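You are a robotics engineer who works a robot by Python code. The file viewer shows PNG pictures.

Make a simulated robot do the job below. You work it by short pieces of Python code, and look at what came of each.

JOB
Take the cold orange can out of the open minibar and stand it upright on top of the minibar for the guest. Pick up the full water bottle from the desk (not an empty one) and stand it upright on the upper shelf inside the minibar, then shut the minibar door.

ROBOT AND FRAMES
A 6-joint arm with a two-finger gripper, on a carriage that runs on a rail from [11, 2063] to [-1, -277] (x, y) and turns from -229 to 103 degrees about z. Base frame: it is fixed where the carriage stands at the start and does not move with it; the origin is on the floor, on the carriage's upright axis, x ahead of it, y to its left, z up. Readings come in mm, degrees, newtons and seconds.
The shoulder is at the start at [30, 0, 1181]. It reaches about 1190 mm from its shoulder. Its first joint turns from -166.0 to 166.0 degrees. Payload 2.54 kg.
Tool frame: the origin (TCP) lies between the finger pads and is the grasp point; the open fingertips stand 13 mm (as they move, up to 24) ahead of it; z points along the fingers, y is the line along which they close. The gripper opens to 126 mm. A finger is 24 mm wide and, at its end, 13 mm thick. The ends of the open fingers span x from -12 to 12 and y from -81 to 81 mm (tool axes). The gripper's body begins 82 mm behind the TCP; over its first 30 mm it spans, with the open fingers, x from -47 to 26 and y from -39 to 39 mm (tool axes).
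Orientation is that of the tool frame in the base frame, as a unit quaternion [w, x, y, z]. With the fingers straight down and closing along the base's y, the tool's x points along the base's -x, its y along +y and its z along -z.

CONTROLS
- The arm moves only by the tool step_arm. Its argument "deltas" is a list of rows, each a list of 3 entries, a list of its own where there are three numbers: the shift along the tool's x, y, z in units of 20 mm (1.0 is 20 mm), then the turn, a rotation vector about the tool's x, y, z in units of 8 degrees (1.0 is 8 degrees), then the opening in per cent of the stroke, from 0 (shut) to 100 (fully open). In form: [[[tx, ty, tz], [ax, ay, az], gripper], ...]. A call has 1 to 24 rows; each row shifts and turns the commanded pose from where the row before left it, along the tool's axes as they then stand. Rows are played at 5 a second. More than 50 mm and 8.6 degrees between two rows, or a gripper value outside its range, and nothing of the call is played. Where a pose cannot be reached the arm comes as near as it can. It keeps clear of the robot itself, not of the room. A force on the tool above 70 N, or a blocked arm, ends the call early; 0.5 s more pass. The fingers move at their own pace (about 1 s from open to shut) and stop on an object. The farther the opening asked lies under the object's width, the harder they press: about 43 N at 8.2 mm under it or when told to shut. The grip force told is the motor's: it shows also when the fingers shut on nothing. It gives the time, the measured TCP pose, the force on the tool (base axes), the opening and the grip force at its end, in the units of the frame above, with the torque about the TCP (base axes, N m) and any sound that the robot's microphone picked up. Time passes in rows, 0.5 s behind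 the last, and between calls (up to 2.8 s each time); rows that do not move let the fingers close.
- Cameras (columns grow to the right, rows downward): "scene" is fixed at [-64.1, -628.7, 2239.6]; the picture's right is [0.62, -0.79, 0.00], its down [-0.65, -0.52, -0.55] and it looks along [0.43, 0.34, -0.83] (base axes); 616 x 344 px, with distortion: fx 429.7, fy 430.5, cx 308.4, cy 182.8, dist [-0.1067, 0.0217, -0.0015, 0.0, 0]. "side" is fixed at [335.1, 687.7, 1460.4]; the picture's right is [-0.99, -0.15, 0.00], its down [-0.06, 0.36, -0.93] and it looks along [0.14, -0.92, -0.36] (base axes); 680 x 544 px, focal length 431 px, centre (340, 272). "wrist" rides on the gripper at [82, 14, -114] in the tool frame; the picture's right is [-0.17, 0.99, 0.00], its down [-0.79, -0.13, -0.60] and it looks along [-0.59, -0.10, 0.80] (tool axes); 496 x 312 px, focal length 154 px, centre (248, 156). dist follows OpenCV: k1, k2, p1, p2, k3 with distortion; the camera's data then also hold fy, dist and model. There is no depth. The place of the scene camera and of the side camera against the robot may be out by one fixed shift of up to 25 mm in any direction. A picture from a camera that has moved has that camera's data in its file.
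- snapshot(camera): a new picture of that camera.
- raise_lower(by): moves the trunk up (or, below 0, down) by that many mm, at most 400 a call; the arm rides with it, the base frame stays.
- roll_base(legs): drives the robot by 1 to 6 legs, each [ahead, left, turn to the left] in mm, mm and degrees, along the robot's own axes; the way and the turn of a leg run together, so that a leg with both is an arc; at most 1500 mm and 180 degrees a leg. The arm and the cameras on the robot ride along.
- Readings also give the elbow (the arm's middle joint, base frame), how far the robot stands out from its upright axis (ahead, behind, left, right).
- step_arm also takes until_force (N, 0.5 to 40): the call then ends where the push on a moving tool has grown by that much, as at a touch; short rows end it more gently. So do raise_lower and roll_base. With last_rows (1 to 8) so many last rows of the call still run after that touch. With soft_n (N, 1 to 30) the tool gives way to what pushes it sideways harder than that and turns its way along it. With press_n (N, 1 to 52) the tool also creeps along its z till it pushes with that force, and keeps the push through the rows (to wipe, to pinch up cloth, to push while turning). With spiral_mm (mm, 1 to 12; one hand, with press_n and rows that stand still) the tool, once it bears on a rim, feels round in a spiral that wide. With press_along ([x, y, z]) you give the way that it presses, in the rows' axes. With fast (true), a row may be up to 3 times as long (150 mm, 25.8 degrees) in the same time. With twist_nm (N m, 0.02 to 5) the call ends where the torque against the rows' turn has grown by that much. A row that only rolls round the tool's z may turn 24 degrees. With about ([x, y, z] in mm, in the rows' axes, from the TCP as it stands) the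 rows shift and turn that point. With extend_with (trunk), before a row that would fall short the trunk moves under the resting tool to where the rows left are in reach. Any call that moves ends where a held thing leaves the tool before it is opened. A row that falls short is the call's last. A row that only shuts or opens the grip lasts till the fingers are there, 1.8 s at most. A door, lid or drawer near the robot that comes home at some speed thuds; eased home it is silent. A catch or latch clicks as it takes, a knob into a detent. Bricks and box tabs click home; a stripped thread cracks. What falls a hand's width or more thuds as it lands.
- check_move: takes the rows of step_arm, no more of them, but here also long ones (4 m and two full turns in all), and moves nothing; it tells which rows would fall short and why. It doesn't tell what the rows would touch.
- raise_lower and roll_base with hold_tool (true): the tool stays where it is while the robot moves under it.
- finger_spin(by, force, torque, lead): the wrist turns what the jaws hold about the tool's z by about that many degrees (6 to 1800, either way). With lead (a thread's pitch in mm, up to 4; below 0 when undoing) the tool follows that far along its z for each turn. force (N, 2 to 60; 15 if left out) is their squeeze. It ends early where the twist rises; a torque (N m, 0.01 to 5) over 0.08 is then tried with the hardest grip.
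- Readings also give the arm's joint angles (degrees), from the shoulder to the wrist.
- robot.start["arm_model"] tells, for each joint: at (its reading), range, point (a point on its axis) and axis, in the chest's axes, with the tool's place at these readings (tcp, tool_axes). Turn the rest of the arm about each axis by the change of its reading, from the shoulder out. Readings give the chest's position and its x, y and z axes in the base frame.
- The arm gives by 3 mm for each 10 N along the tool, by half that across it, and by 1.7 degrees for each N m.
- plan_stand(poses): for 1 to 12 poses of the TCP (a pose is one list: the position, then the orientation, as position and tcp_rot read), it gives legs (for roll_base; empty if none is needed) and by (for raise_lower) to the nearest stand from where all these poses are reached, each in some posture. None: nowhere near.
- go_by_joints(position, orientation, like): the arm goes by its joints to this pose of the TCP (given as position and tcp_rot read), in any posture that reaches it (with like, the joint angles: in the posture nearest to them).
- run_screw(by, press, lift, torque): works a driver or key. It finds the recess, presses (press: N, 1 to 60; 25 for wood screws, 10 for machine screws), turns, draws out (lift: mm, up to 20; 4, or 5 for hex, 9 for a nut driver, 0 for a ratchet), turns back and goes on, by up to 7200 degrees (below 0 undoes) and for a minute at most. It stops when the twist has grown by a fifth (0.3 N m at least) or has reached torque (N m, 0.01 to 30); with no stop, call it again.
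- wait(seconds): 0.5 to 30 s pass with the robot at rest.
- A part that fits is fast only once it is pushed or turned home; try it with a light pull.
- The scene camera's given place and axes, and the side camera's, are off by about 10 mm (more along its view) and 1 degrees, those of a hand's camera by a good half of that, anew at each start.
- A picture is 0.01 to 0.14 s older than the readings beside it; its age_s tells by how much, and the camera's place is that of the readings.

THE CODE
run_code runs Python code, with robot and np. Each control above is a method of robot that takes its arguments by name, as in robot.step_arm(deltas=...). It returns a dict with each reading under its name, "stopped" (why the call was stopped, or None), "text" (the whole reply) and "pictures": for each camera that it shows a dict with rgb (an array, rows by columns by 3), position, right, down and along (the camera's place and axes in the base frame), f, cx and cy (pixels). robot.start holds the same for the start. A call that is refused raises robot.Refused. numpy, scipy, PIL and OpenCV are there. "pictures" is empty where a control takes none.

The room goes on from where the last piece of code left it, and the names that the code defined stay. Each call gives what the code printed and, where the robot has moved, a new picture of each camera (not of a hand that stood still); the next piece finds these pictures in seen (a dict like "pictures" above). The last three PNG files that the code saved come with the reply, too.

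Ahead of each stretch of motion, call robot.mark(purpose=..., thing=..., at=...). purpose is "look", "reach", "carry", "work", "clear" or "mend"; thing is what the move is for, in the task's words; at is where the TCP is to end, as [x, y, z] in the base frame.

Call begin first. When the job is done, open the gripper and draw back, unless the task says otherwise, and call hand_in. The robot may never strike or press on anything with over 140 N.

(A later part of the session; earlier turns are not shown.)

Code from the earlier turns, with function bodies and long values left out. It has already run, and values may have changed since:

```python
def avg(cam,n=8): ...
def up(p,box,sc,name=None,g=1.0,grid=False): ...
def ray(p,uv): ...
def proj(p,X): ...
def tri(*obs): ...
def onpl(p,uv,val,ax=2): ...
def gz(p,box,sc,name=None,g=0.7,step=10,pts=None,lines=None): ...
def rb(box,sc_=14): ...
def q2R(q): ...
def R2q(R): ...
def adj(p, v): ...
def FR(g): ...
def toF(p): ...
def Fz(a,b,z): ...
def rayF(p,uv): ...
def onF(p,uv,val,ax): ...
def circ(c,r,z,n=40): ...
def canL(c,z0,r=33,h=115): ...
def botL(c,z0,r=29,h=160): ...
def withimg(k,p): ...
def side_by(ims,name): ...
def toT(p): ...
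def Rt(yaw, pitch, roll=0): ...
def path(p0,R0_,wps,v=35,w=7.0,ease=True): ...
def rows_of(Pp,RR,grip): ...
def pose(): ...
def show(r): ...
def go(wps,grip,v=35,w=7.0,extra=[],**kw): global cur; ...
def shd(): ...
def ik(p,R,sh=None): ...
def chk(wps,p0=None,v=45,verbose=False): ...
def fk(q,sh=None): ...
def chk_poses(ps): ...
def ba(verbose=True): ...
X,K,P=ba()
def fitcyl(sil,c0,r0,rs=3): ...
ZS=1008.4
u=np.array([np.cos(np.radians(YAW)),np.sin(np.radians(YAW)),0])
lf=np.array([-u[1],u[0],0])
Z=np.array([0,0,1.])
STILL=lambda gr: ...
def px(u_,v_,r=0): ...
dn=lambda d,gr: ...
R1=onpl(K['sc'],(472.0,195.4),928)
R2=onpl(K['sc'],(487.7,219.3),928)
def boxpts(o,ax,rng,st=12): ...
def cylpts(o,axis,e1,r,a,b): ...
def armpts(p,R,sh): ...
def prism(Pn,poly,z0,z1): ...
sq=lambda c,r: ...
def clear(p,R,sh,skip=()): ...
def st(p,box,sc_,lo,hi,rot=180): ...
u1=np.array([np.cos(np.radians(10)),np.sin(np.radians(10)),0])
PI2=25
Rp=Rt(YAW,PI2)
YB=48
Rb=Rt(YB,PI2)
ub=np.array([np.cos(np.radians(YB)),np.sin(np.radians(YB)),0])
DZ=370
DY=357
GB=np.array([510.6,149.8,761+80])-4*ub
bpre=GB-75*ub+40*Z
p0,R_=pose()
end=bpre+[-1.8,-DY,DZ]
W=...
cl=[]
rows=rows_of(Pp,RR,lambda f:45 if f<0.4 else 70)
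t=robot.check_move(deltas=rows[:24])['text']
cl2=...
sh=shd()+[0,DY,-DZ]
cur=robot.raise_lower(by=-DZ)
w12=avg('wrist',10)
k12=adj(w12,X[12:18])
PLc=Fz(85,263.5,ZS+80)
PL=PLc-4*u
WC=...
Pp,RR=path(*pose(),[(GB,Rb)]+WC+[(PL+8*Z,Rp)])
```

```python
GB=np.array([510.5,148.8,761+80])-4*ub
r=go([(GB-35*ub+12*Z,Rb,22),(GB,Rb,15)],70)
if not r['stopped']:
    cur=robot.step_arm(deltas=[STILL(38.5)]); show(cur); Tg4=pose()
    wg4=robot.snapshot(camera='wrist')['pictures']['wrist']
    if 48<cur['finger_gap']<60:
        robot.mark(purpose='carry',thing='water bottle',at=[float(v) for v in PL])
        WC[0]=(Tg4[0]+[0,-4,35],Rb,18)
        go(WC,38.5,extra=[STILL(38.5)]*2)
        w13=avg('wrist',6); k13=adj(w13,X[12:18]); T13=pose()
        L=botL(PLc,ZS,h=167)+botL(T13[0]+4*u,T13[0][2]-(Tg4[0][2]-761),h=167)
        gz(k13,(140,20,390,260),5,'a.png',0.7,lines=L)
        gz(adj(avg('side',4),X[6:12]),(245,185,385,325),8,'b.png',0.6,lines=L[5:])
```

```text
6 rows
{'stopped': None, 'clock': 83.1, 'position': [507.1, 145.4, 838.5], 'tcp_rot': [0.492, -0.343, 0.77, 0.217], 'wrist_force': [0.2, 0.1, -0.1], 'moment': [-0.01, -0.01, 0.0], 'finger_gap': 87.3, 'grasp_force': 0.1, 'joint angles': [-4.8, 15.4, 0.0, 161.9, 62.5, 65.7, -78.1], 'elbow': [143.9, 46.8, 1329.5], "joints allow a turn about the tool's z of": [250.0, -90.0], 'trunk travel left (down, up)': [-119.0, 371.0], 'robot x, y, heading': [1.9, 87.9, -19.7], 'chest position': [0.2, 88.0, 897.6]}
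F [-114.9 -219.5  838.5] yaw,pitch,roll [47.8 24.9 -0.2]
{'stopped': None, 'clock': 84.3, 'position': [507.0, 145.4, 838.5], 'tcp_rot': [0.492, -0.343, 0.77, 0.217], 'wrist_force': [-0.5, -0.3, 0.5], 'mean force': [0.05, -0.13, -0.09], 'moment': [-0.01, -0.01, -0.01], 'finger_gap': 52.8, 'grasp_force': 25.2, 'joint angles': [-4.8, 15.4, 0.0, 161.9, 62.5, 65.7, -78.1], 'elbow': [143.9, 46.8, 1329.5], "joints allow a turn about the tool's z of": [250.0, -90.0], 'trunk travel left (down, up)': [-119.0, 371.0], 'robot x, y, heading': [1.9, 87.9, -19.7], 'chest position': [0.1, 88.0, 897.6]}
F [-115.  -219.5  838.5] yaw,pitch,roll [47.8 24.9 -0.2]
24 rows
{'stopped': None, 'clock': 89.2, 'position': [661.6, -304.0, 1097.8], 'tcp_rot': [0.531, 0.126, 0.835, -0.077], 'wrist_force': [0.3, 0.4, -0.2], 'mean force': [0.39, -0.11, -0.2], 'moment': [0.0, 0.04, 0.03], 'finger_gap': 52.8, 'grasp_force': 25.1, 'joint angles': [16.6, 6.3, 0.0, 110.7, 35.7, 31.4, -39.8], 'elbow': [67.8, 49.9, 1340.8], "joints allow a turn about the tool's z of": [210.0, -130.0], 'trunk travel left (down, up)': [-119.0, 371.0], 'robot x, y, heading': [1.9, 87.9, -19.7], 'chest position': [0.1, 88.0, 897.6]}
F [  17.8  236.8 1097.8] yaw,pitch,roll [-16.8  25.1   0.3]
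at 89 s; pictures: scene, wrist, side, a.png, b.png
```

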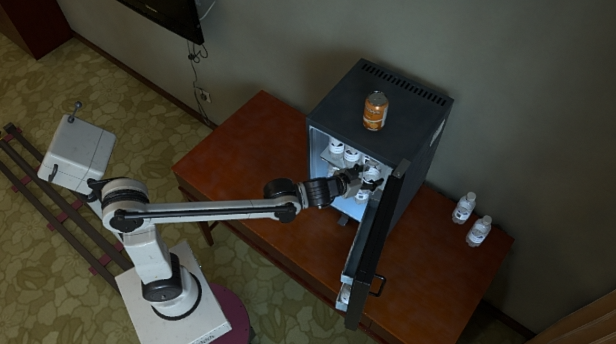

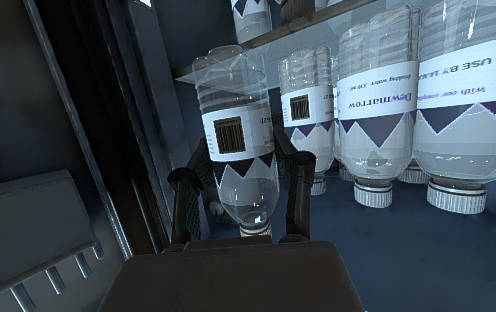

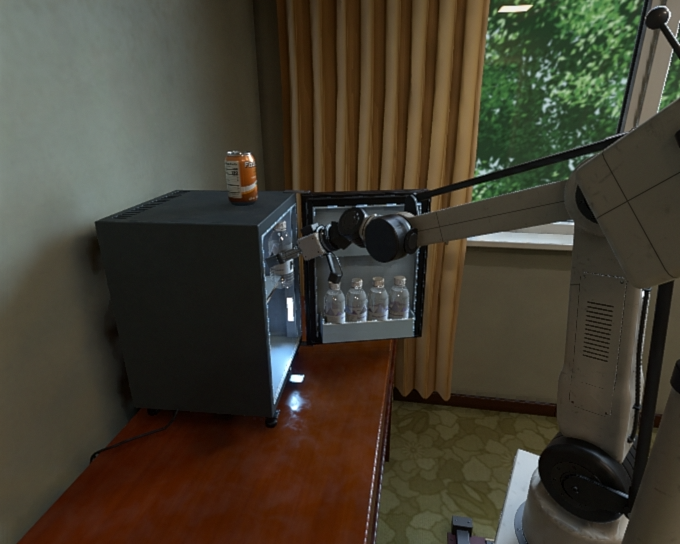

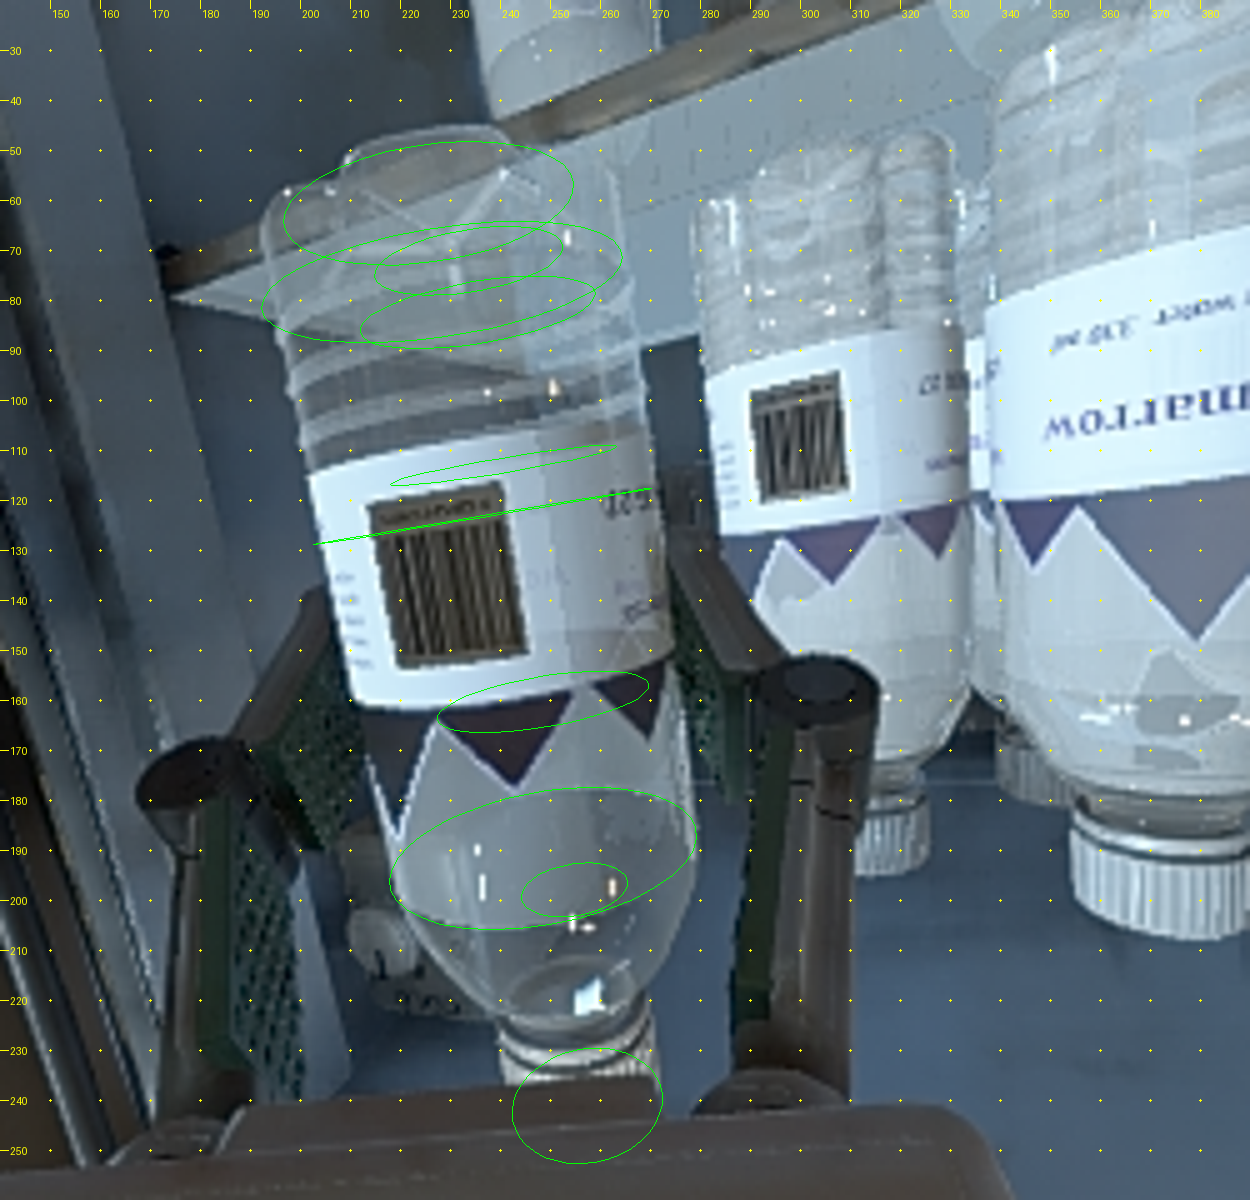

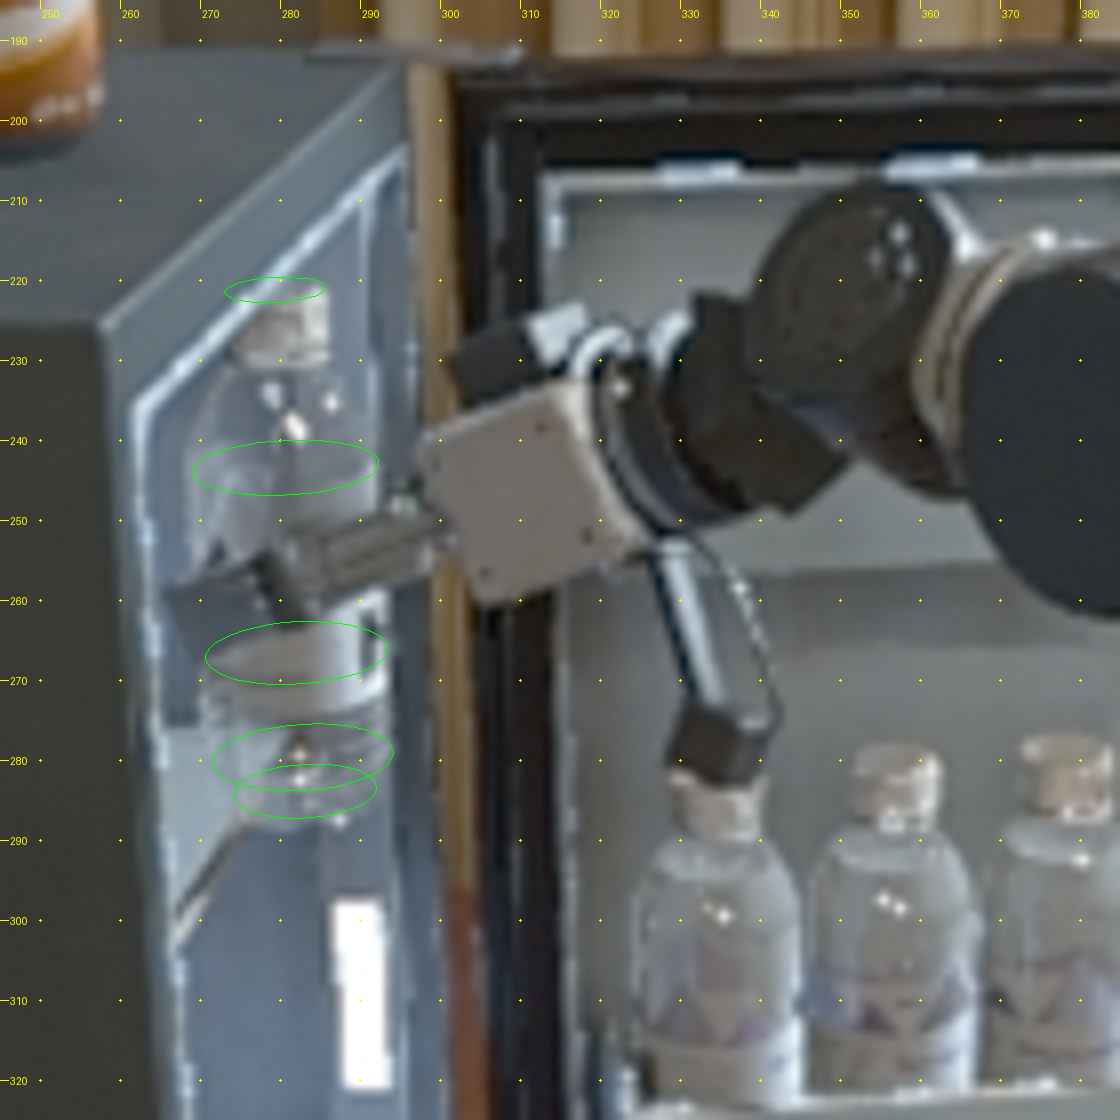

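```python
hb=Tg4[0][2]-761
PL=Fz(86,263.5,ZS+hb)-4*u
r=go([(PL-12*u+8*Z,Rp,16),(PL+5*Z,Rp,10)],38.5,until_force=6)
if not r['stopped']:
    p0,R_=pose()
    cur=robot.step_arm(deltas=[dn(2.5,38.5)]*5+[dn(1.0,38.5),STILL(38.5),STILL(38.5)],until_force=3,last_rows=3); show(cur)
```

```text
6 rows
{'stopped': None, 'clock': 92.6, 'position': [727.0, -326.3, 1090.5], 'tcp_rot': [0.53, 0.128, 0.834, -0.085], 'wrist_force': [-0.3, -0.4, -0.3], 'moment': [-0.02, 0.03, 0.0], 'finger_gap': 52.8, 'grasp_force': 25.9, 'joint angles': [14.5, 14.5, 0.0, 110.1, 31.9, 29.9, -36.0], 'elbow': [119.6, 13.4, 1332.0], "joints allow a turn about the tool's z of": [210.0, -130.0], 'trunk travel left (down, up)': [-119.0, 371.0], 'robot x, y, heading': [1.9, 87.9, -19.7], 'chest position': [0.1, 87.9, 897.6]}
F [  82.1  262.2 1090.5] yaw,pitch,roll [-17.8  25.1  -0.4]
{'stopped': None, 'clock': 94.6, 'position': [725.6, -326.5, 1084.6], 'tcp_rot': [0.531, 0.126, 0.833, -0.084], 'wrist_force': [0.5, -0.6, 2.9], 'mean force': [0.47, -0.22, 3.65], 'moment': [0.01, -0.1, -0.01], 'finger_gap': 52.8, 'grasp_force': 25.1, 'joint angles': [14.5, 14.7, 0.0, 111.0, 32.0, 29.8, -36.2], 'elbow': [122.6, 10.7, 1331.7], "joints allow a turn about the tool's z of": [210.0, -130.0], 'a touch in row 4; it went on from row 6': '', 'trunk travel left (down, up)': [-119.0, 371.0], 'robot x, y, heading': [1.9, 87.9, -19.7], 'chest position': [-0.0, 88.0, 897.6]}
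F [  80.7  262.4 1084.6] yaw,pitch,roll [-17.6  24.9  -0.4]
at 95 s; pictures: scene, wrist, side
```

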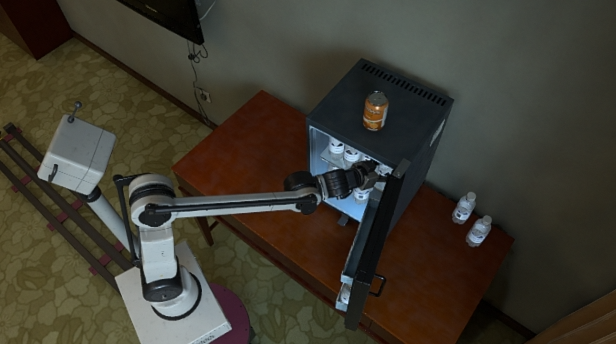

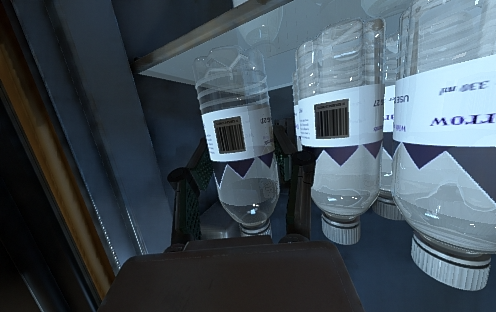

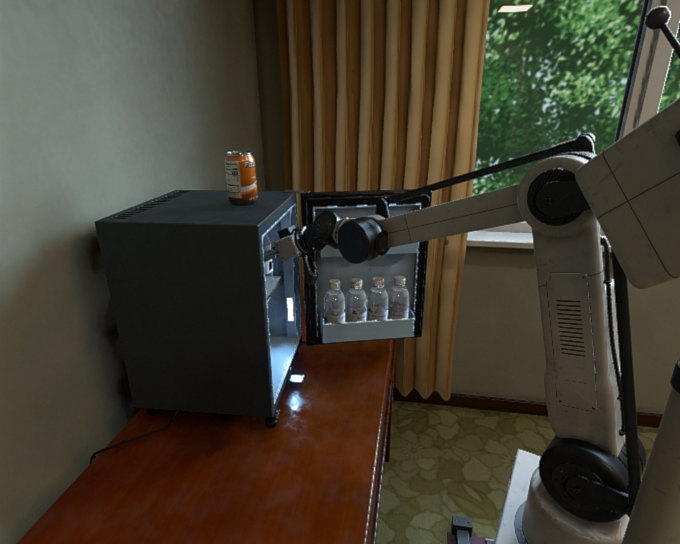

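```python
H=np.array([616,-409.]); RHO=235; ZP=1208
def dpt(ang,off,z=ZP):
    a=np.radians(92.8+ang); d=np.array([np.cos(a),np.sin(a)]); no=np.array([-d[1],d[0]])
    return np.r_[H+RHO*d+(18.7+off)*no,z]
p0,R_=pose(); ua=R_[:,2].copy(); ua[2]=0; ua/=np.linalg.norm(ua)
Rd0=Rt(14,62); Rd1=Rt(3,62)
WR=[(p0-30*ua+1.5*Z,R_,12),(p0-65*ua+4*Z+2*lf,R_,18),(p0-125*ua+20*lf+28*Z,R_,28)]
WD=[(np.array([545,-280,1215]),Rt(-8,38),36),(np.array([470,-390,1305]),Rt(4,52),38),(dpt(104,25,1298),Rt(12,60),34),(dpt(104,54,1255),Rd0,26),(dpt(104,54),Rd0,20)]
WA=[(dpt(a,22+16*a/104),Rt(3+11*a/104,62),22) for a in range(96,0,-10)]
Pp,RR=path(p0,R_,WR+WD+WA)
for p,R in list(zip(Pp,RR))[:32]: print(p,*clear(p,R,shd()))
chk(WR+WD+WA+[(dpt(0,10),Rd1)])
robot.mark(purpose='clear',thing='water bottle',at=[float(v) for v in WR[-1][0]])
cur=robot.step_arm(deltas=[STILL(55)]); show(cur)
go(WR,55)
w14=avg('wrist',6); k14=adj(w14,X[12:18])
gz(k14,(140,10,400,220),5,'a.png',0.7,lines=botL(p0+4*ua,ZS,h=167)+botL(Fz(113,188,0),ZS,h=167))
```

```text
[ 725.6 -326.5 1084.6] [ 34.5  14.6 110.8  32.1  29.8 -36.3 575.4] (-125.7, 'hand', 'fridge')
[ 721.1 -325.3 1084.8] [ 34.7  14.1 110.9  32.3  29.9 -36.5 571.7] (-121.3, 'hand', 'fridge')
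[ 710.4 -321.9 1085.3] [ 35.   12.8 111.2  32.8  30.1 -37.1 562.7] (-110.7, 'hand', 'fridge')
[ 697.7 -317.7 1086.1] [ 35.4  11.2 111.4  33.3  30.3 -37.7 552.1] (-98.3, 'hand', 'fridge')
[ 682.7 -312.5 1087. ] [ 35.9   9.3 111.7  34.   30.5 -38.5 539.7] (-83.6, 'hand', 'fridge')
[ 665.1 -305.3 1088.5] [ 36.3   7.  111.8  34.7  30.8 -39.2 525. ] (-66.3, 'hand', 'fridge')
[ 644.7 -289.9 1094.2] [ 36.3   3.5 111.4  34.6  30.8 -39.2 507.3] (-46.8, 'hand', 'fridge')
[ 622.7 -272.6 1105.8] [ 36.2  -0.6 109.8  34.5  30.7 -39.  492. ] (-25.6, 'hand', 'fridge')
[ 602.1 -269.9 1122.3] [ 37.5  -3.6 106.9  36.1  32.1 -41.1 491.1] (-4.9, 'hand', 'fridge')
[ 582.4 -271.9 1151.4] [ 39.9  -5.5 100.8  37.6  37.6 -44.4 516.4] (17.0, 'hand', 'fridge')
[ 563.2 -275.4 1185.8] [ 42.6  -6.   93.5  37.9  44.8 -47.7 556.3] (39.7, 'hand', 'fridge')
[ 544.6 -280.1 1215.6] [ 45.   -5.5  87.5  37.5  51.1 -50.7 593.1] (57.0, 'hand', 'door')
[ 526.4 -293.7 1242.4] [ 47.8  -3.8  82.3  37.3  56.5 -54.4 629. ] (49.4, 'hand', 'door')
[ 508.7 -319.1 1269.9] [ 51.1  -0.2  77.1  36.8  62.3 -58.6 671.9] (35.8, 'hand', 'door')
[ 491.4 -350.5 1292.3] [ 54.5   4.4  72.4  36.   67.6 -62.7 713.6] (29.2, 'hand', 'door')
[ 474.7 -381.8 1304.3] [ 57.4   9.   68.8  34.9  72.2 -66.4 745.9] (38.7, 'hand', 'door')
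[ 457.2 -411.1 1304.8] [ 60.   12.9  67.   33.9  75.9 -69.8 766.3] (38.9, 'hand', 'door')
[ 437.  -444.1 1304. ] [ 62.8  17.2  65.1  32.7  79.2 -73.5 786.4] (37.9, 'hand', 'door')
[ 418.5 -476.9 1302.4] [ 65.2  21.9  62.8  31.5  81.9 -77.  806.1] (36.4, 'hand', 'door')
[ 406.2 -505.1 1300. ] [ 66.8  26.7  60.2  30.3  83.9 -79.6 823.9] (33.9, 'hand', 'door')
[ 404.4 -525.5 1294.7] [ 67.3  31.1  57.9  29.1  85.  -81.1 836.8] (28.6, 'hand', 'door')
[ 409.9 -542.1 1271.6] [ 67.1  33.1  59.9  28.   85.6 -81.9 836.7] (5.6, 'hand', 'door')
[ 412.  -546.5 1247.6] [ 67.   31.6  64.6  27.7  85.8 -82.  824.9] (-7.4, 'hand', 'door')
[ 412.  -546.5 1222.3] [ 67.   29.5  69.7  27.7  85.8 -82.  808. ] (-8.2, 'hand', 'door')
[ 412.  -546.5 1208.1] [ 67.   28.6  72.2  27.7  85.8 -82.  798.6] (-8.5, 'hand', 'door')
[ 406.8 -534.9 1208. ] [ 67.   26.3  73.4  27.7  85.7 -81.9 788.6] (-18.9, 'hand', 'door')
[ 395.9 -509.5 1208. ] [ 67.   21.8  75.5  27.7  85.5 -81.5 767.4] (-16.4, 'hand', 'door')
[ 388.1 -488.  1208. ] [ 66.9  18.2  76.9  27.6  85.2 -80.9 750.1] (-18.5, 'hand', 'door')
[ 381.8 -467.2 1208. ] [ 66.7  15.   77.9  27.6  84.9 -80.2 733.9] (-18.6, 'hand', 'door')
[ 378.1 -446.1 1208. ] [ 66.2  11.9  78.7  27.5  84.4 -79.3 718.6] (-15.9, 'hand', 'door')
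[ 375.6 -424.6 1208. ] [ 65.5   9.   79.3  27.4  83.8 -78.3 703.8] (-16.5, 'hand', 'door')
[ 375.6 -403.  1208. ] [ 64.5   6.3  79.7  27.2  83.2 -77.  690.1] (-8.4, 'hand', 'door')
every row is in reach
{'stopped': None, 'clock': 95.2, 'position': [725.6, -326.7, 1083.9], 'tcp_rot': [0.531, 0.127, 0.833, -0.084], 'wrist_force': [-0.1, 0.0, -0.8], 'mean force': [-0.01, 0.26, 1.77], 'moment': [0.0, -0.02, -0.02], 'finger_gap': 67.7, 'grasp_force': 0.1, 'joint angles': [14.5, 14.7, 0.0, 111.1, 32.1, 29.8, -36.2], 'elbow': [122.6, 10.7, 1331.7], "joints allow a turn about the tool's z of": [210.0, -130.0], 'trunk travel left (down, up)': [-119.0, 371.0], 'robot x, y, heading': [1.9, 87.9, -19.7], 'chest position': [0.1, 88.0, 897.6]}
F [  80.7  262.6 1083.9] yaw,pitch,roll [-17.7  24.9  -0.3]
8 rows
{'stopped': None, 'clock': 97.3, 'position': [613.9, -270.1, 1113.6], 'tcp_rot': [0.531, 0.127, 0.833, -0.084], 'wrist_force': [0.2, -0.9, -0.2], 'moment': [0.01, 0.0, -0.01], 'finger_gap': 67.7, 'grasp_force': 0.0, 'joint angles': [16.6, -2.0, 0.0, 108.9, 34.9, 30.9, -39.5], 'elbow': [15.8, 86.4, 1345.6], "joints allow a turn about the tool's z of": [210.0, -130.0], 'trunk travel left (down, up)': [-119.0, 371.0], 'robot x, y, heading': [1.9, 87.9, -19.7], 'chest position': [0.1, 88.0, 897.6]}
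F [ -28.2  200.7 1113.6] yaw,pitch,roll [-17.7  24.9  -0.3]
at 97 s; pictures: scene, wrist, side, a.png
```

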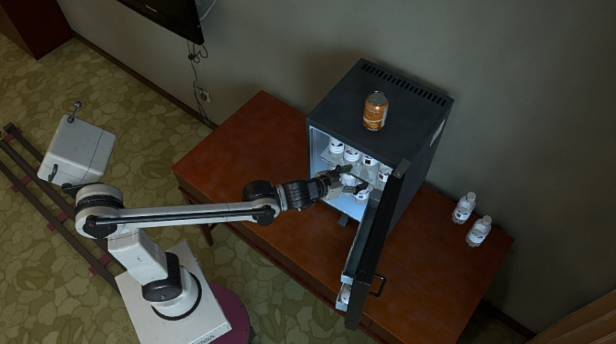

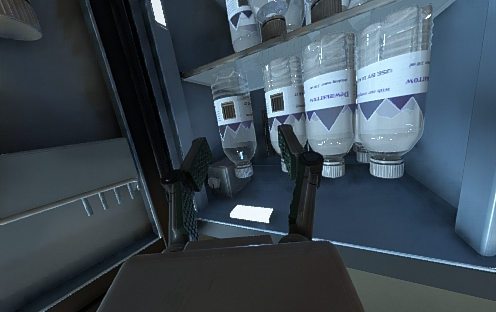

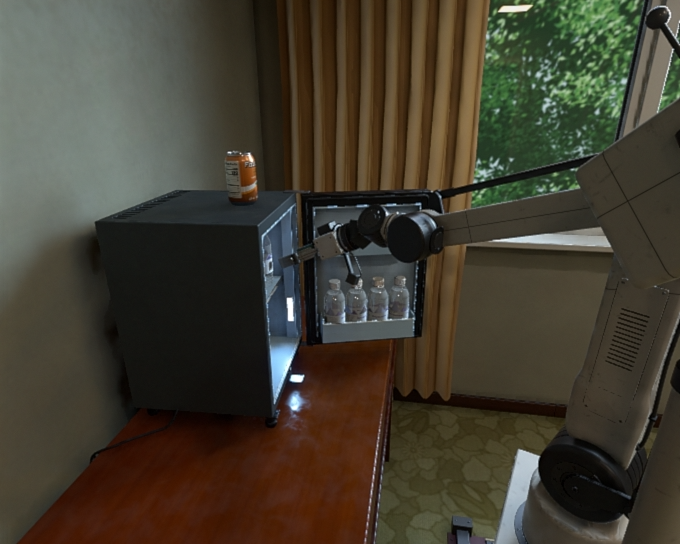

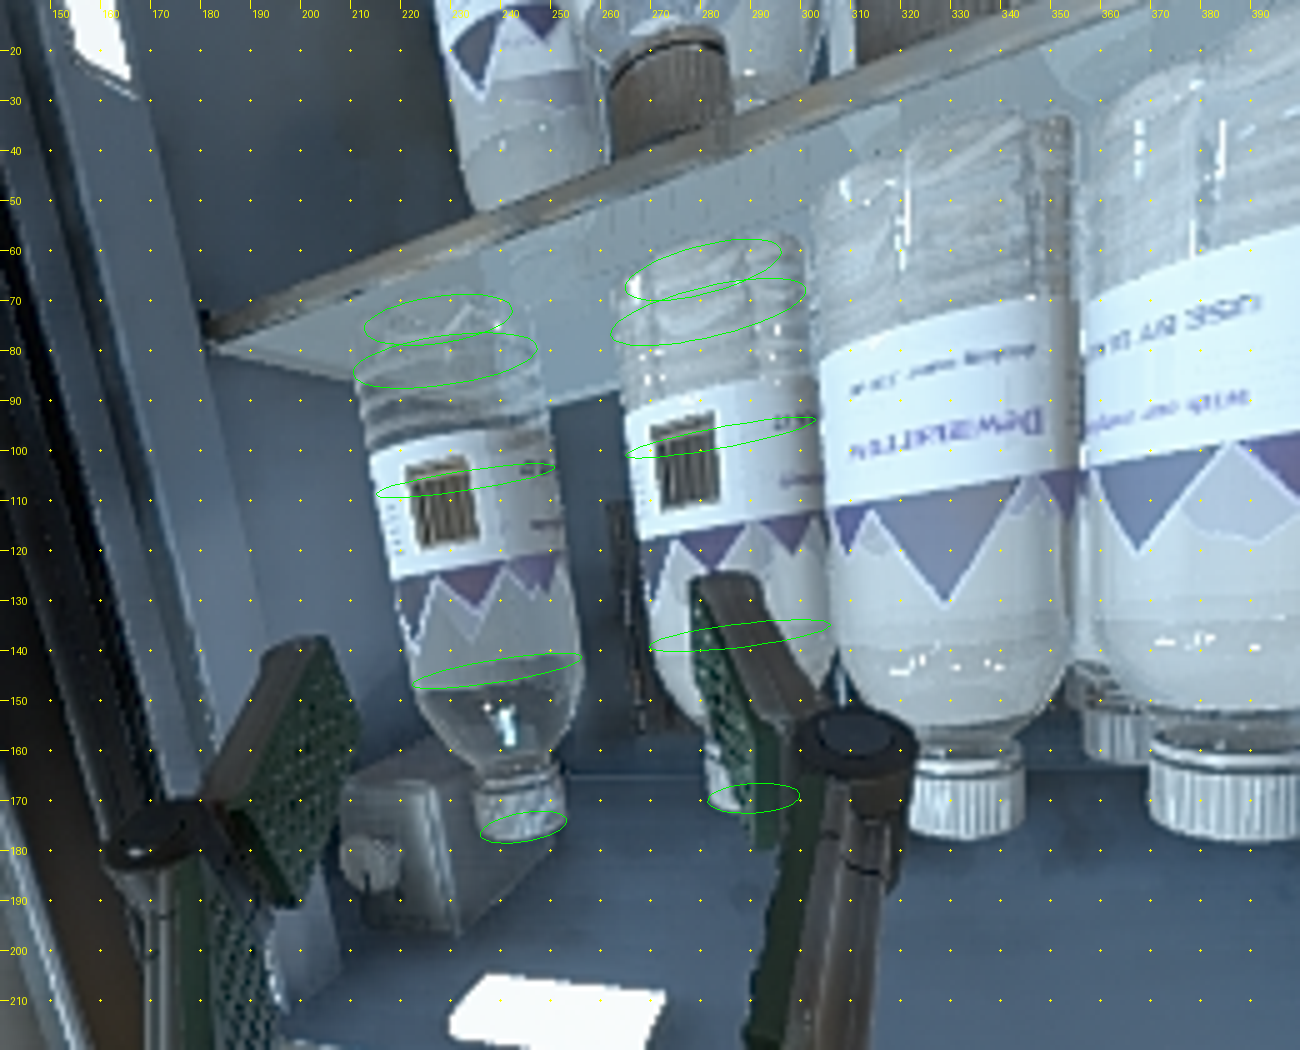

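```python
robot.mark(purpose='reach',thing='minibar door',at=[float(v) for v in dpt(104,54)])
go(WD,4)
S5=avg('scene',4); gz(adj(S5,X[:6]),(300,130,450,340),6,'a.png',0.6,pts=[pose()[0],dpt(104,0,1236)])
```

```text
18 rows
{'stopped': None, 'clock': 101.3, 'position': [411.9, -546.2, 1209.7], 'tcp_rot': [0.24, -0.119, 0.963, 0.03], 'wrist_force': [0.5, 0.1, 0.0], 'moment': [0.04, 0.04, -0.01], 'finger_gap': 2.7, 'grasp_force': 0.1, 'joint angles': [47.0, 28.5, 0.0, 72.4, 27.8, 85.9, -82.2], 'elbow': [111.0, -119.3, 1289.6], "joints allow a turn about the tool's z of": [250.0, -90.0], 'trunk travel left (down, up)': [-119.0, 371.0], 'robot x, y, heading': [1.9, 87.9, -19.7], 'chest position': [0.1, 87.9, 897.6]}
F [-243.2  466.8 1209.7] yaw,pitch,roll [14.2 62.   0.1]
at 101 s; pictures: scene, wrist, side, a.png
```

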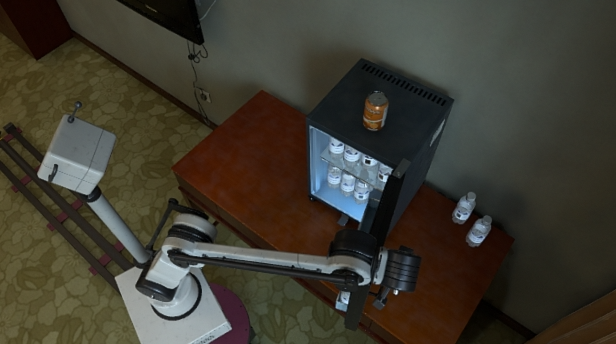

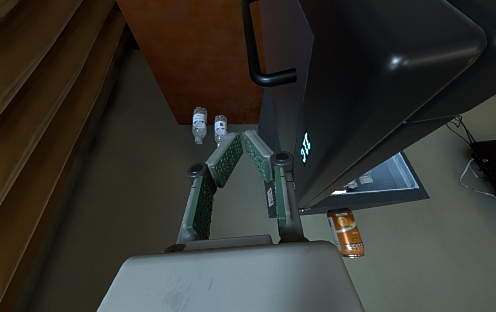

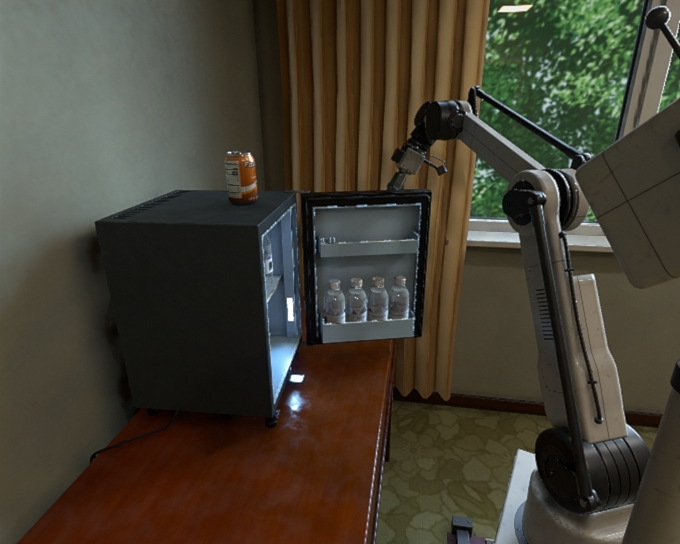

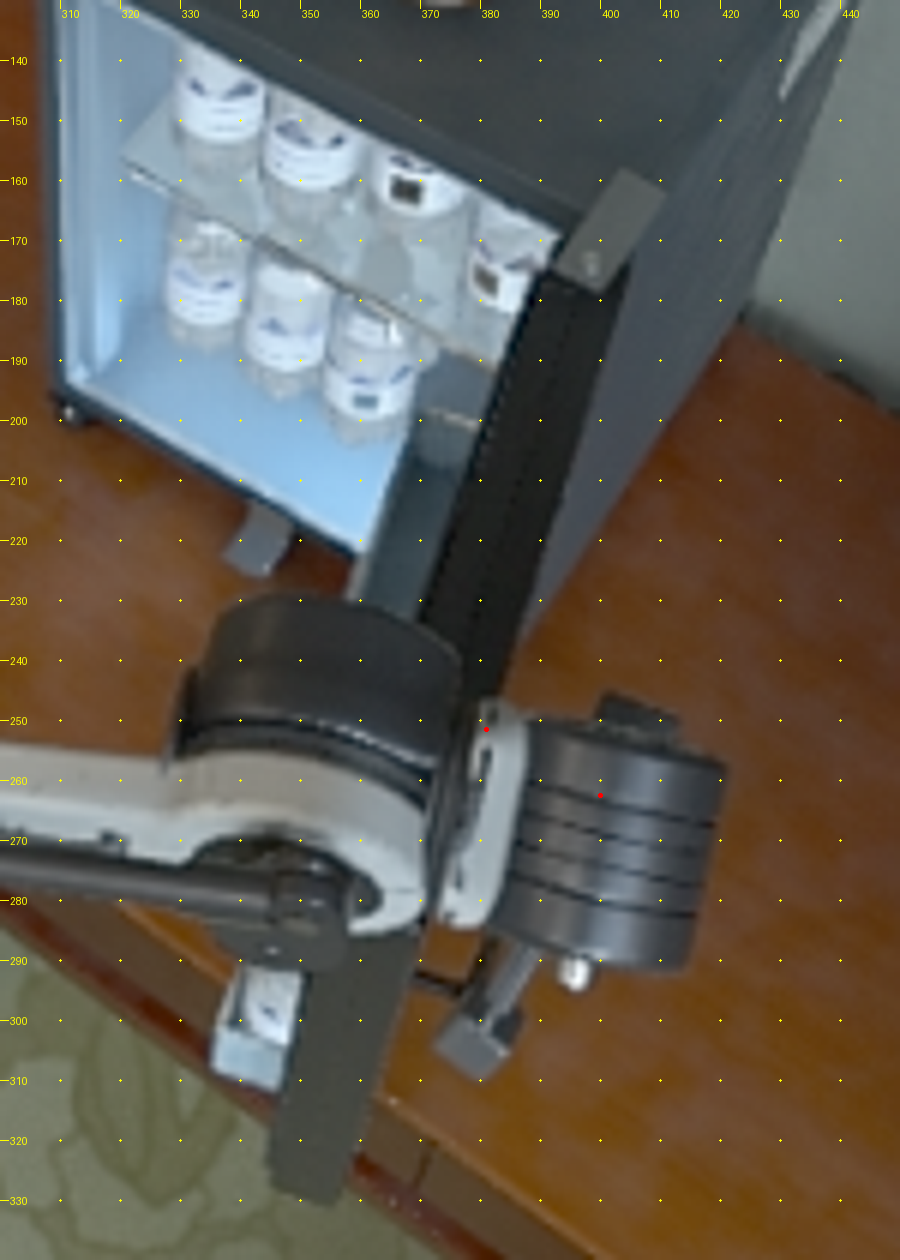

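```python
kw=adj(seen['wrist'],X[12:18]); a=np.radians(196.8); d_=np.array([np.cos(a),np.sin(a),0]); no=np.array([-d_[1],d_[0],0]); H3=np.r_[H,0]
rad=[]
for uv in [(306,133),(304,163),(293,75)]:
    o,d=ray(kw,uv); x_=o+d*(18.7-(o-H3)@no)/(d@no); rad.append((x_-H3)@d_); print(uv,rad[-1],x_[2])
if max(rad[:2])<208:
    robot.mark(purpose='work',thing='minibar door',at=[float(v) for v in dpt(0,21)])
    WA=[(dpt(104,38),Rd0,9)]+[(dpt(a,22+14*a/104),Rt(3+11*a/104,62),v) for a,v in [(98,13),(90,19),(80,22),(70,22),(60,22),(50,22),(40,20),(30,17),(22,14),(15,11),(9,8)]]
    go(WA,4)
    print(cur['text'][-200:])
```

```text
(306, 133) 250.51261883415003 1204.1074702113947
(304, 163) 217.81788026648601 1216.4245825608548
(293, 75) 260.9116813974643 1152.973597881328
at 101 s; pictures: none, as the robot has not moved
```

```python
w15=avg('wrist',12); kw=adj(w15,X[12:18])
L=[np.array([H3+r_*d_+18.7*no+z*Z for z in (1150,1240)]) for r_ in (150,200,275,300,328)]
gz(kw,(230,0,430,220),6,'a.png',0.5,lines=L)
```

```text
at 101 s; pictures: a.png
```

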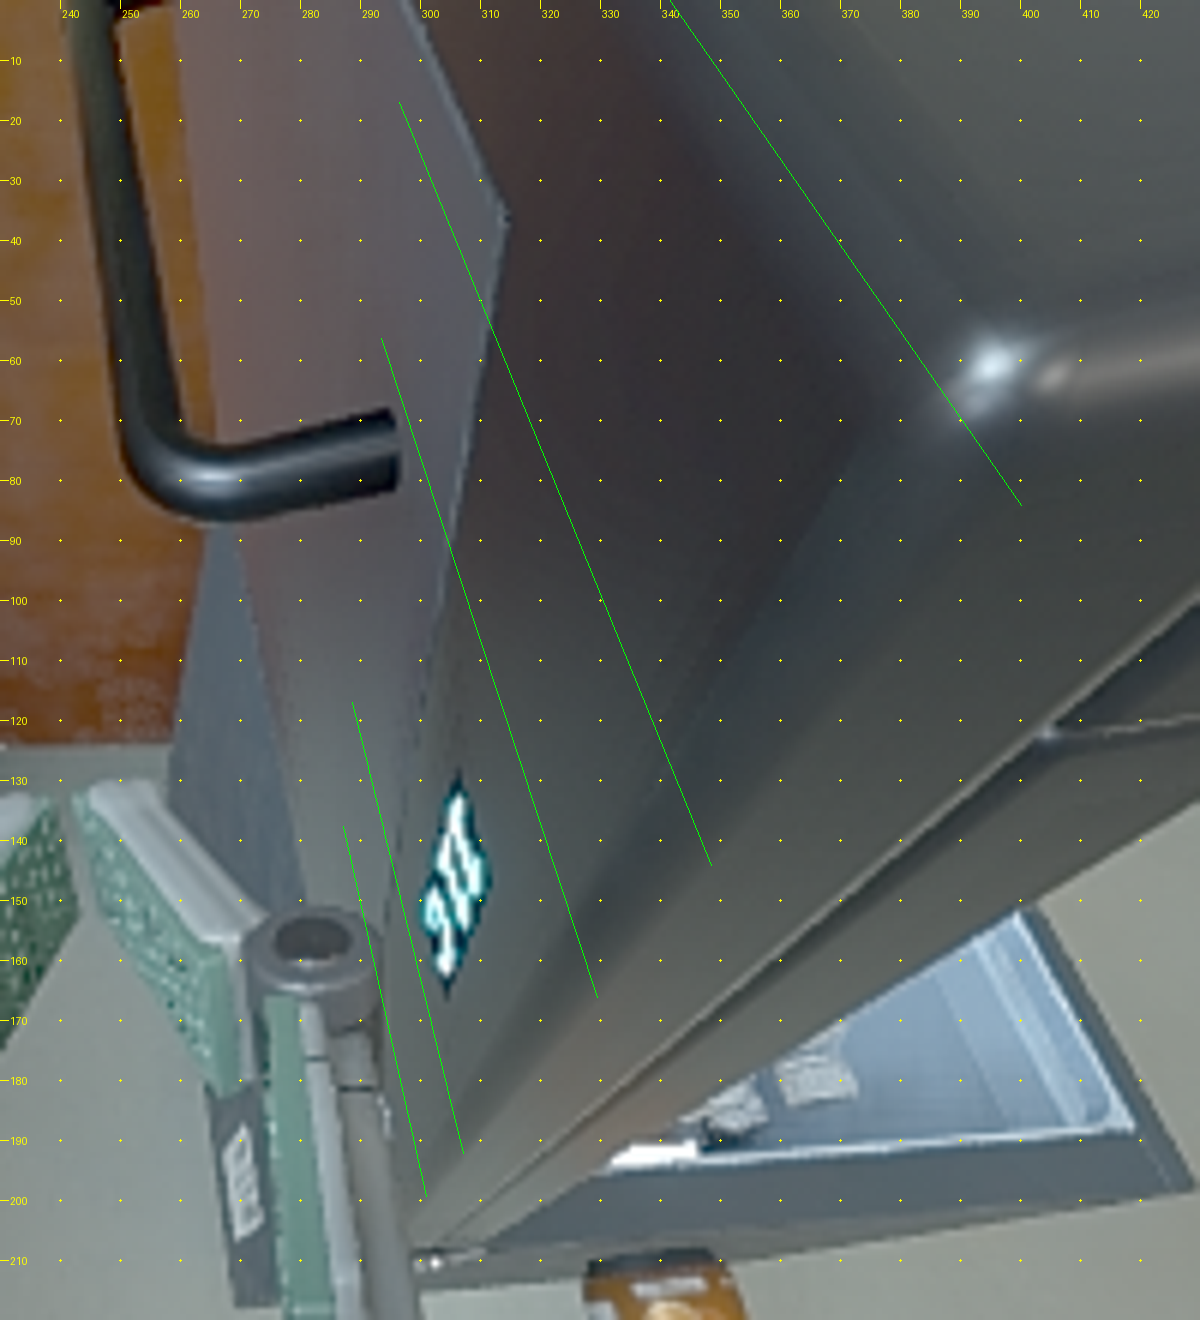

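```python
def arc():
    return [(dpt(104,40),Rd0,14)]+[(dpt(a,21+13*a/104,1224-16*a/104),Rt(3+11*a/104,62),v) for a,v in [(99,11),(90,17),(80,20),(70,20),(60,20),(50,20),(40,18),(30,16),(22,13),(15,10),(9,7)]]
ok=None
for RHO in (285,180):
    Pp,RR=path(*pose(),arc()+[(dpt(0,10,1224),Rd1)]); idx=sorted(set(list(range(0,len(Pp),2))+[len(Pp)-1]))
    t=robot.check_move(deltas=rows_of(Pp[idx],RR[idx],4))['text']; print(RHO,len(Pp),t[:120])
    if 'every row' in t: ok=RHO; break
if ok:
    robot.mark(purpose='work',thing='minibar door',at=[float(v) for v in dpt(0,21,1224)])
    go(arc(),4)
```

```text
285 41 would fall short: row 8, 9, 10, 11, 12, 13, 14, 15, 16, 17, 18, 19, 20 (row 8: the arm would meet the robot's body; shor
180 30 every row is in reach
27 rows
{'stopped': None, 'clock': 107.6, 'position': [539.6, -241.5, 1220.3], 'tcp_rot': [0.24, -0.034, 0.97, 0.007], 'wrist_force': [-0.5, 0.0, -0.4], 'moment': [-0.03, -0.02, 0.01], 'finger_gap': 2.7, 'grasp_force': 0.0, 'joint angles': [19.2, 1.7, 0.0, 78.3, 19.7, 69.9, -46.6], 'elbow': [38.5, 71.8, 1348.7], "joints allow a turn about the tool's z of": [220.0, -120.0], 'trunk travel left (down, up)': [-119.0, 371.0], 'robot x, y, heading': [1.9, 87.9, -19.7], 'chest position': [0.1, 88.0, 897.6]}
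F [-101.   168.5 1220.3] yaw,pitch,roll [ 3.7 62.2 -0.3]
at 108 s; pictures: scene, wrist, side
```

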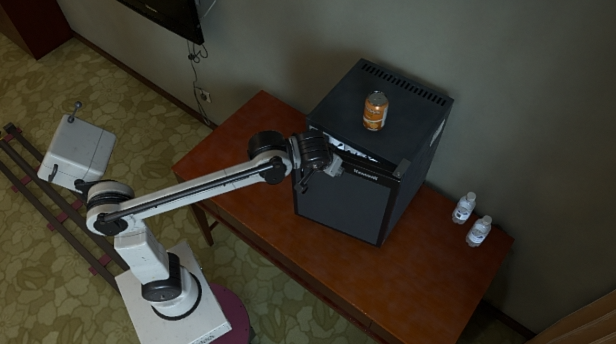

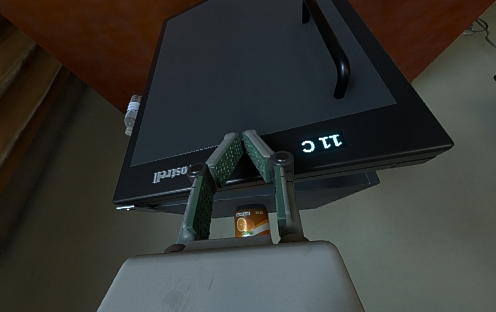

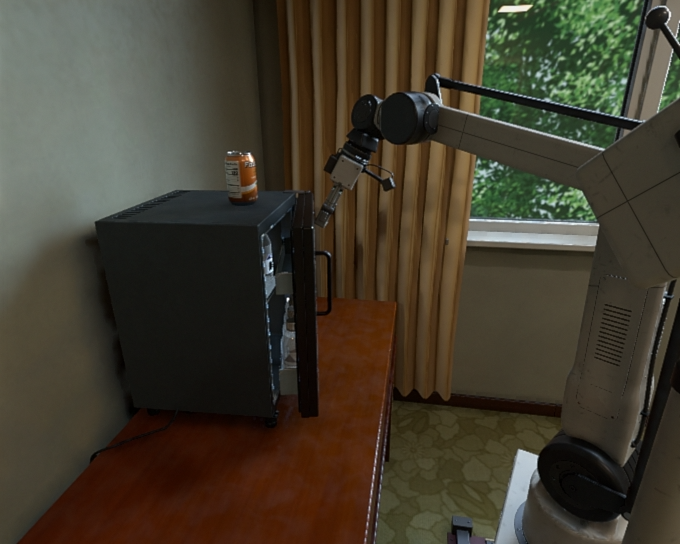

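```python
print(dpt(0,21,1221))
r=go([(dpt(0,10,1221),Rd1,4)],4,until_force=10)
print(r['text'])
S6=avg('side',6); C6=avg('scene',6)
side_by([gz(S6,(235,180,345,440),4,None,0.5),gz(C6,(280,90,440,260),6,None,0.5)],'a.png')
```

```text
[ 567.6 -231.2 1221. ]
12 rows
{'stopped': "stopped in row 12: the force on the tool changed by as much as was asked; the commanded pose now lies on the row's line, as far along as the tool got", 'clock': 110.6, 'position': [570.8, -231.7, 1222.6], 'tcp_rot': [0.239, -0.025, 0.971, 0.006], 'wrist_force': [-4.7, 0.5, -0.5], 'moment': [-0.01, 0.07, 0.02], 'finger_gap': 0.0, 'grasp_force': 1.1, 'joint angles': [16.1, 4.2, 0.0, 77.9, 18.2, 68.9, -42.4], 'elbow': [54.1, 59.4, 1346.8], "joints allow a turn about the tool's z of": [210.0, -130.0], 'trunk travel left (down, up)': [-119.0, 371.0], 'robot x, y, heading': [1.9, 87.9, -19.7], 'chest position': [-0.1, 88.0, 897.6], 'heard': 'click', 'stopped in row 12': "the force on the tool changed by as much as was asked; the commanded pose now lies on the row's line, as far along as the tool got"}
F [ -69.4  160.2 1222.6] yaw,pitch,roll [ 2.9 62.3 -0. ]
clock: 110.6
position: [570.8, -231.7, 1222.6]
tcp_rot: [0.239, -0.025, 0.971, 0.006]
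wrist_force: [-4.7, 0.5, -0.5]
moment: [-0.01, 0.07, 0.02]
finger_gap: 0.0
grasp_force: 1.1
joint angles: [16.1, 4.2, 0.0, 77.9, 18.2, 68.9, -42.4]
elbow: [54.1, 59.4, 1346.8]
joints allow a turn about the tool's z of: [210.0, -130.0]
trunk travel left (down, up): [-119.0, 371.0]
robot x, y, heading: [1.9, 87.9, -19.7]
stands out: [669.0, 865.0, 2120.0, 604.0]
chest position: [-0.1, 88.0, 897.6]
chest axes: [[0.9399, -0.3415, 0.0003], [0.3415, 0.9399, 0.0001], [-0.0003, 0.0, 1.0]]
heard: click
stopped in row 12: the force on the tool changed by as much as was asked; the commanded pose now lies on the row's line, as far along as the tool got
at 111 s; pictures: scene, wrist, side, a.png
```

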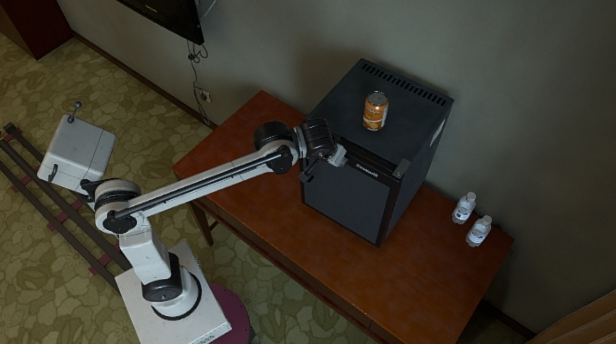

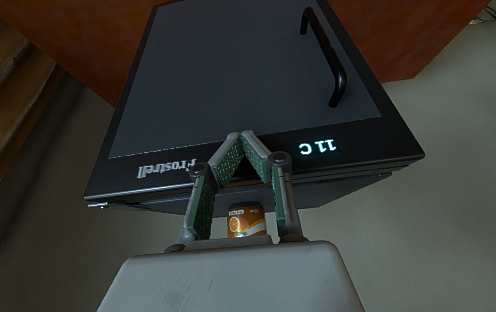

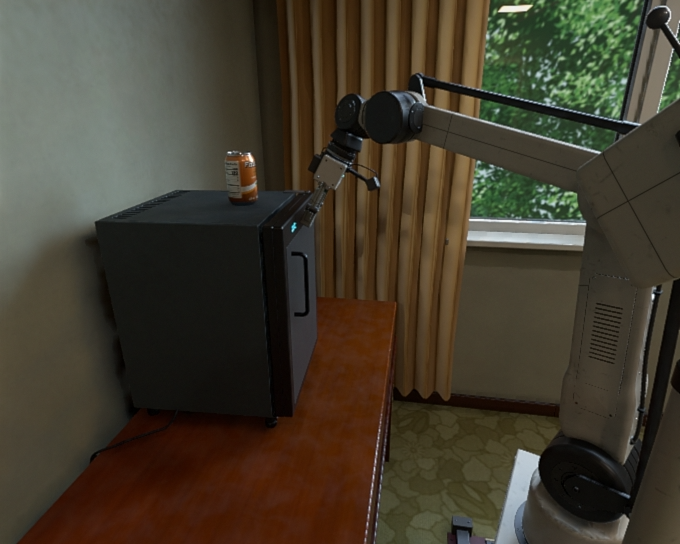

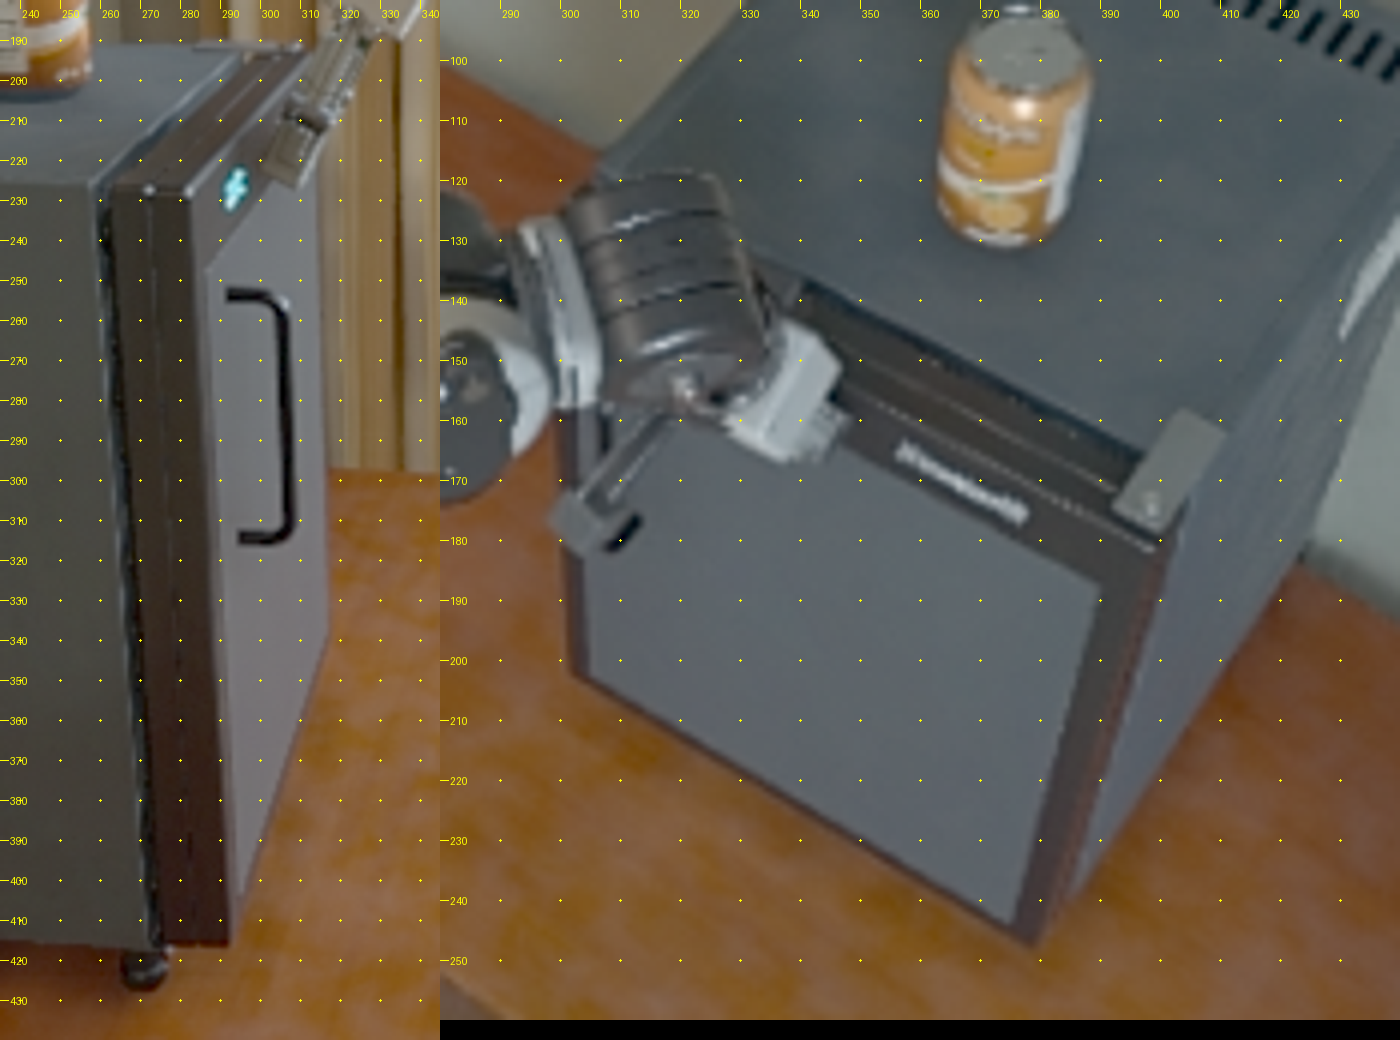

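```python
p0,R_=pose()
W=[(p0+[-40,2,8],R_,18),(p0+[-125,30,30],R_,28)]
Pp,RR=path(p0,R_,W); t=robot.check_move(deltas=rows_of(Pp,RR,100))['text']; print(t)
if 'every row' in t:
    robot.mark(purpose='clear',thing='minibar door',at=[float(v) for v in W[-1][0]])
    go(W,lambda f:4 if f<0.25 else 100)
    S7=avg('side',6); C7=avg('scene',6)
    side_by([gz(S7,(215,140,345,440),4,None,0.5),gz(adj(C7,X[:6]),(280,50,520,270),5,None,0.5,pts=[R1,R2,P['FLT'],P['BRT'],P['BLT']])],'a.png')
```

```text
every row is in reach
7 rows
{'stopped': None, 'clock': 112.4, 'position': [445.7, -202.5, 1251.1], 'tcp_rot': [0.243, -0.025, 0.97, 0.007], 'wrist_force': [0.3, 0.2, -0.1], 'moment': [-0.06, -0.03, -0.02], 'finger_gap': 124.5, 'grasp_force': 0.0, 'joint angles': [23.2, -9.9, 0.0, 73.3, 21.2, 70.9, -49.7], 'elbow': [-27.6, 130.9, 1338.4], "joints allow a turn about the tool's z of": [220.0, -120.0], 'trunk travel left (down, up)': [-119.0, 371.0], 'robot x, y, heading': [1.9, 87.9, -19.7], 'chest position': [0.1, 88.0, 897.6]}
F [-193.   125.1 1251.1] yaw,pitch,roll [ 3.1 61.9  0.2]
at 112 s; pictures: scene, wrist, side, a.png
```

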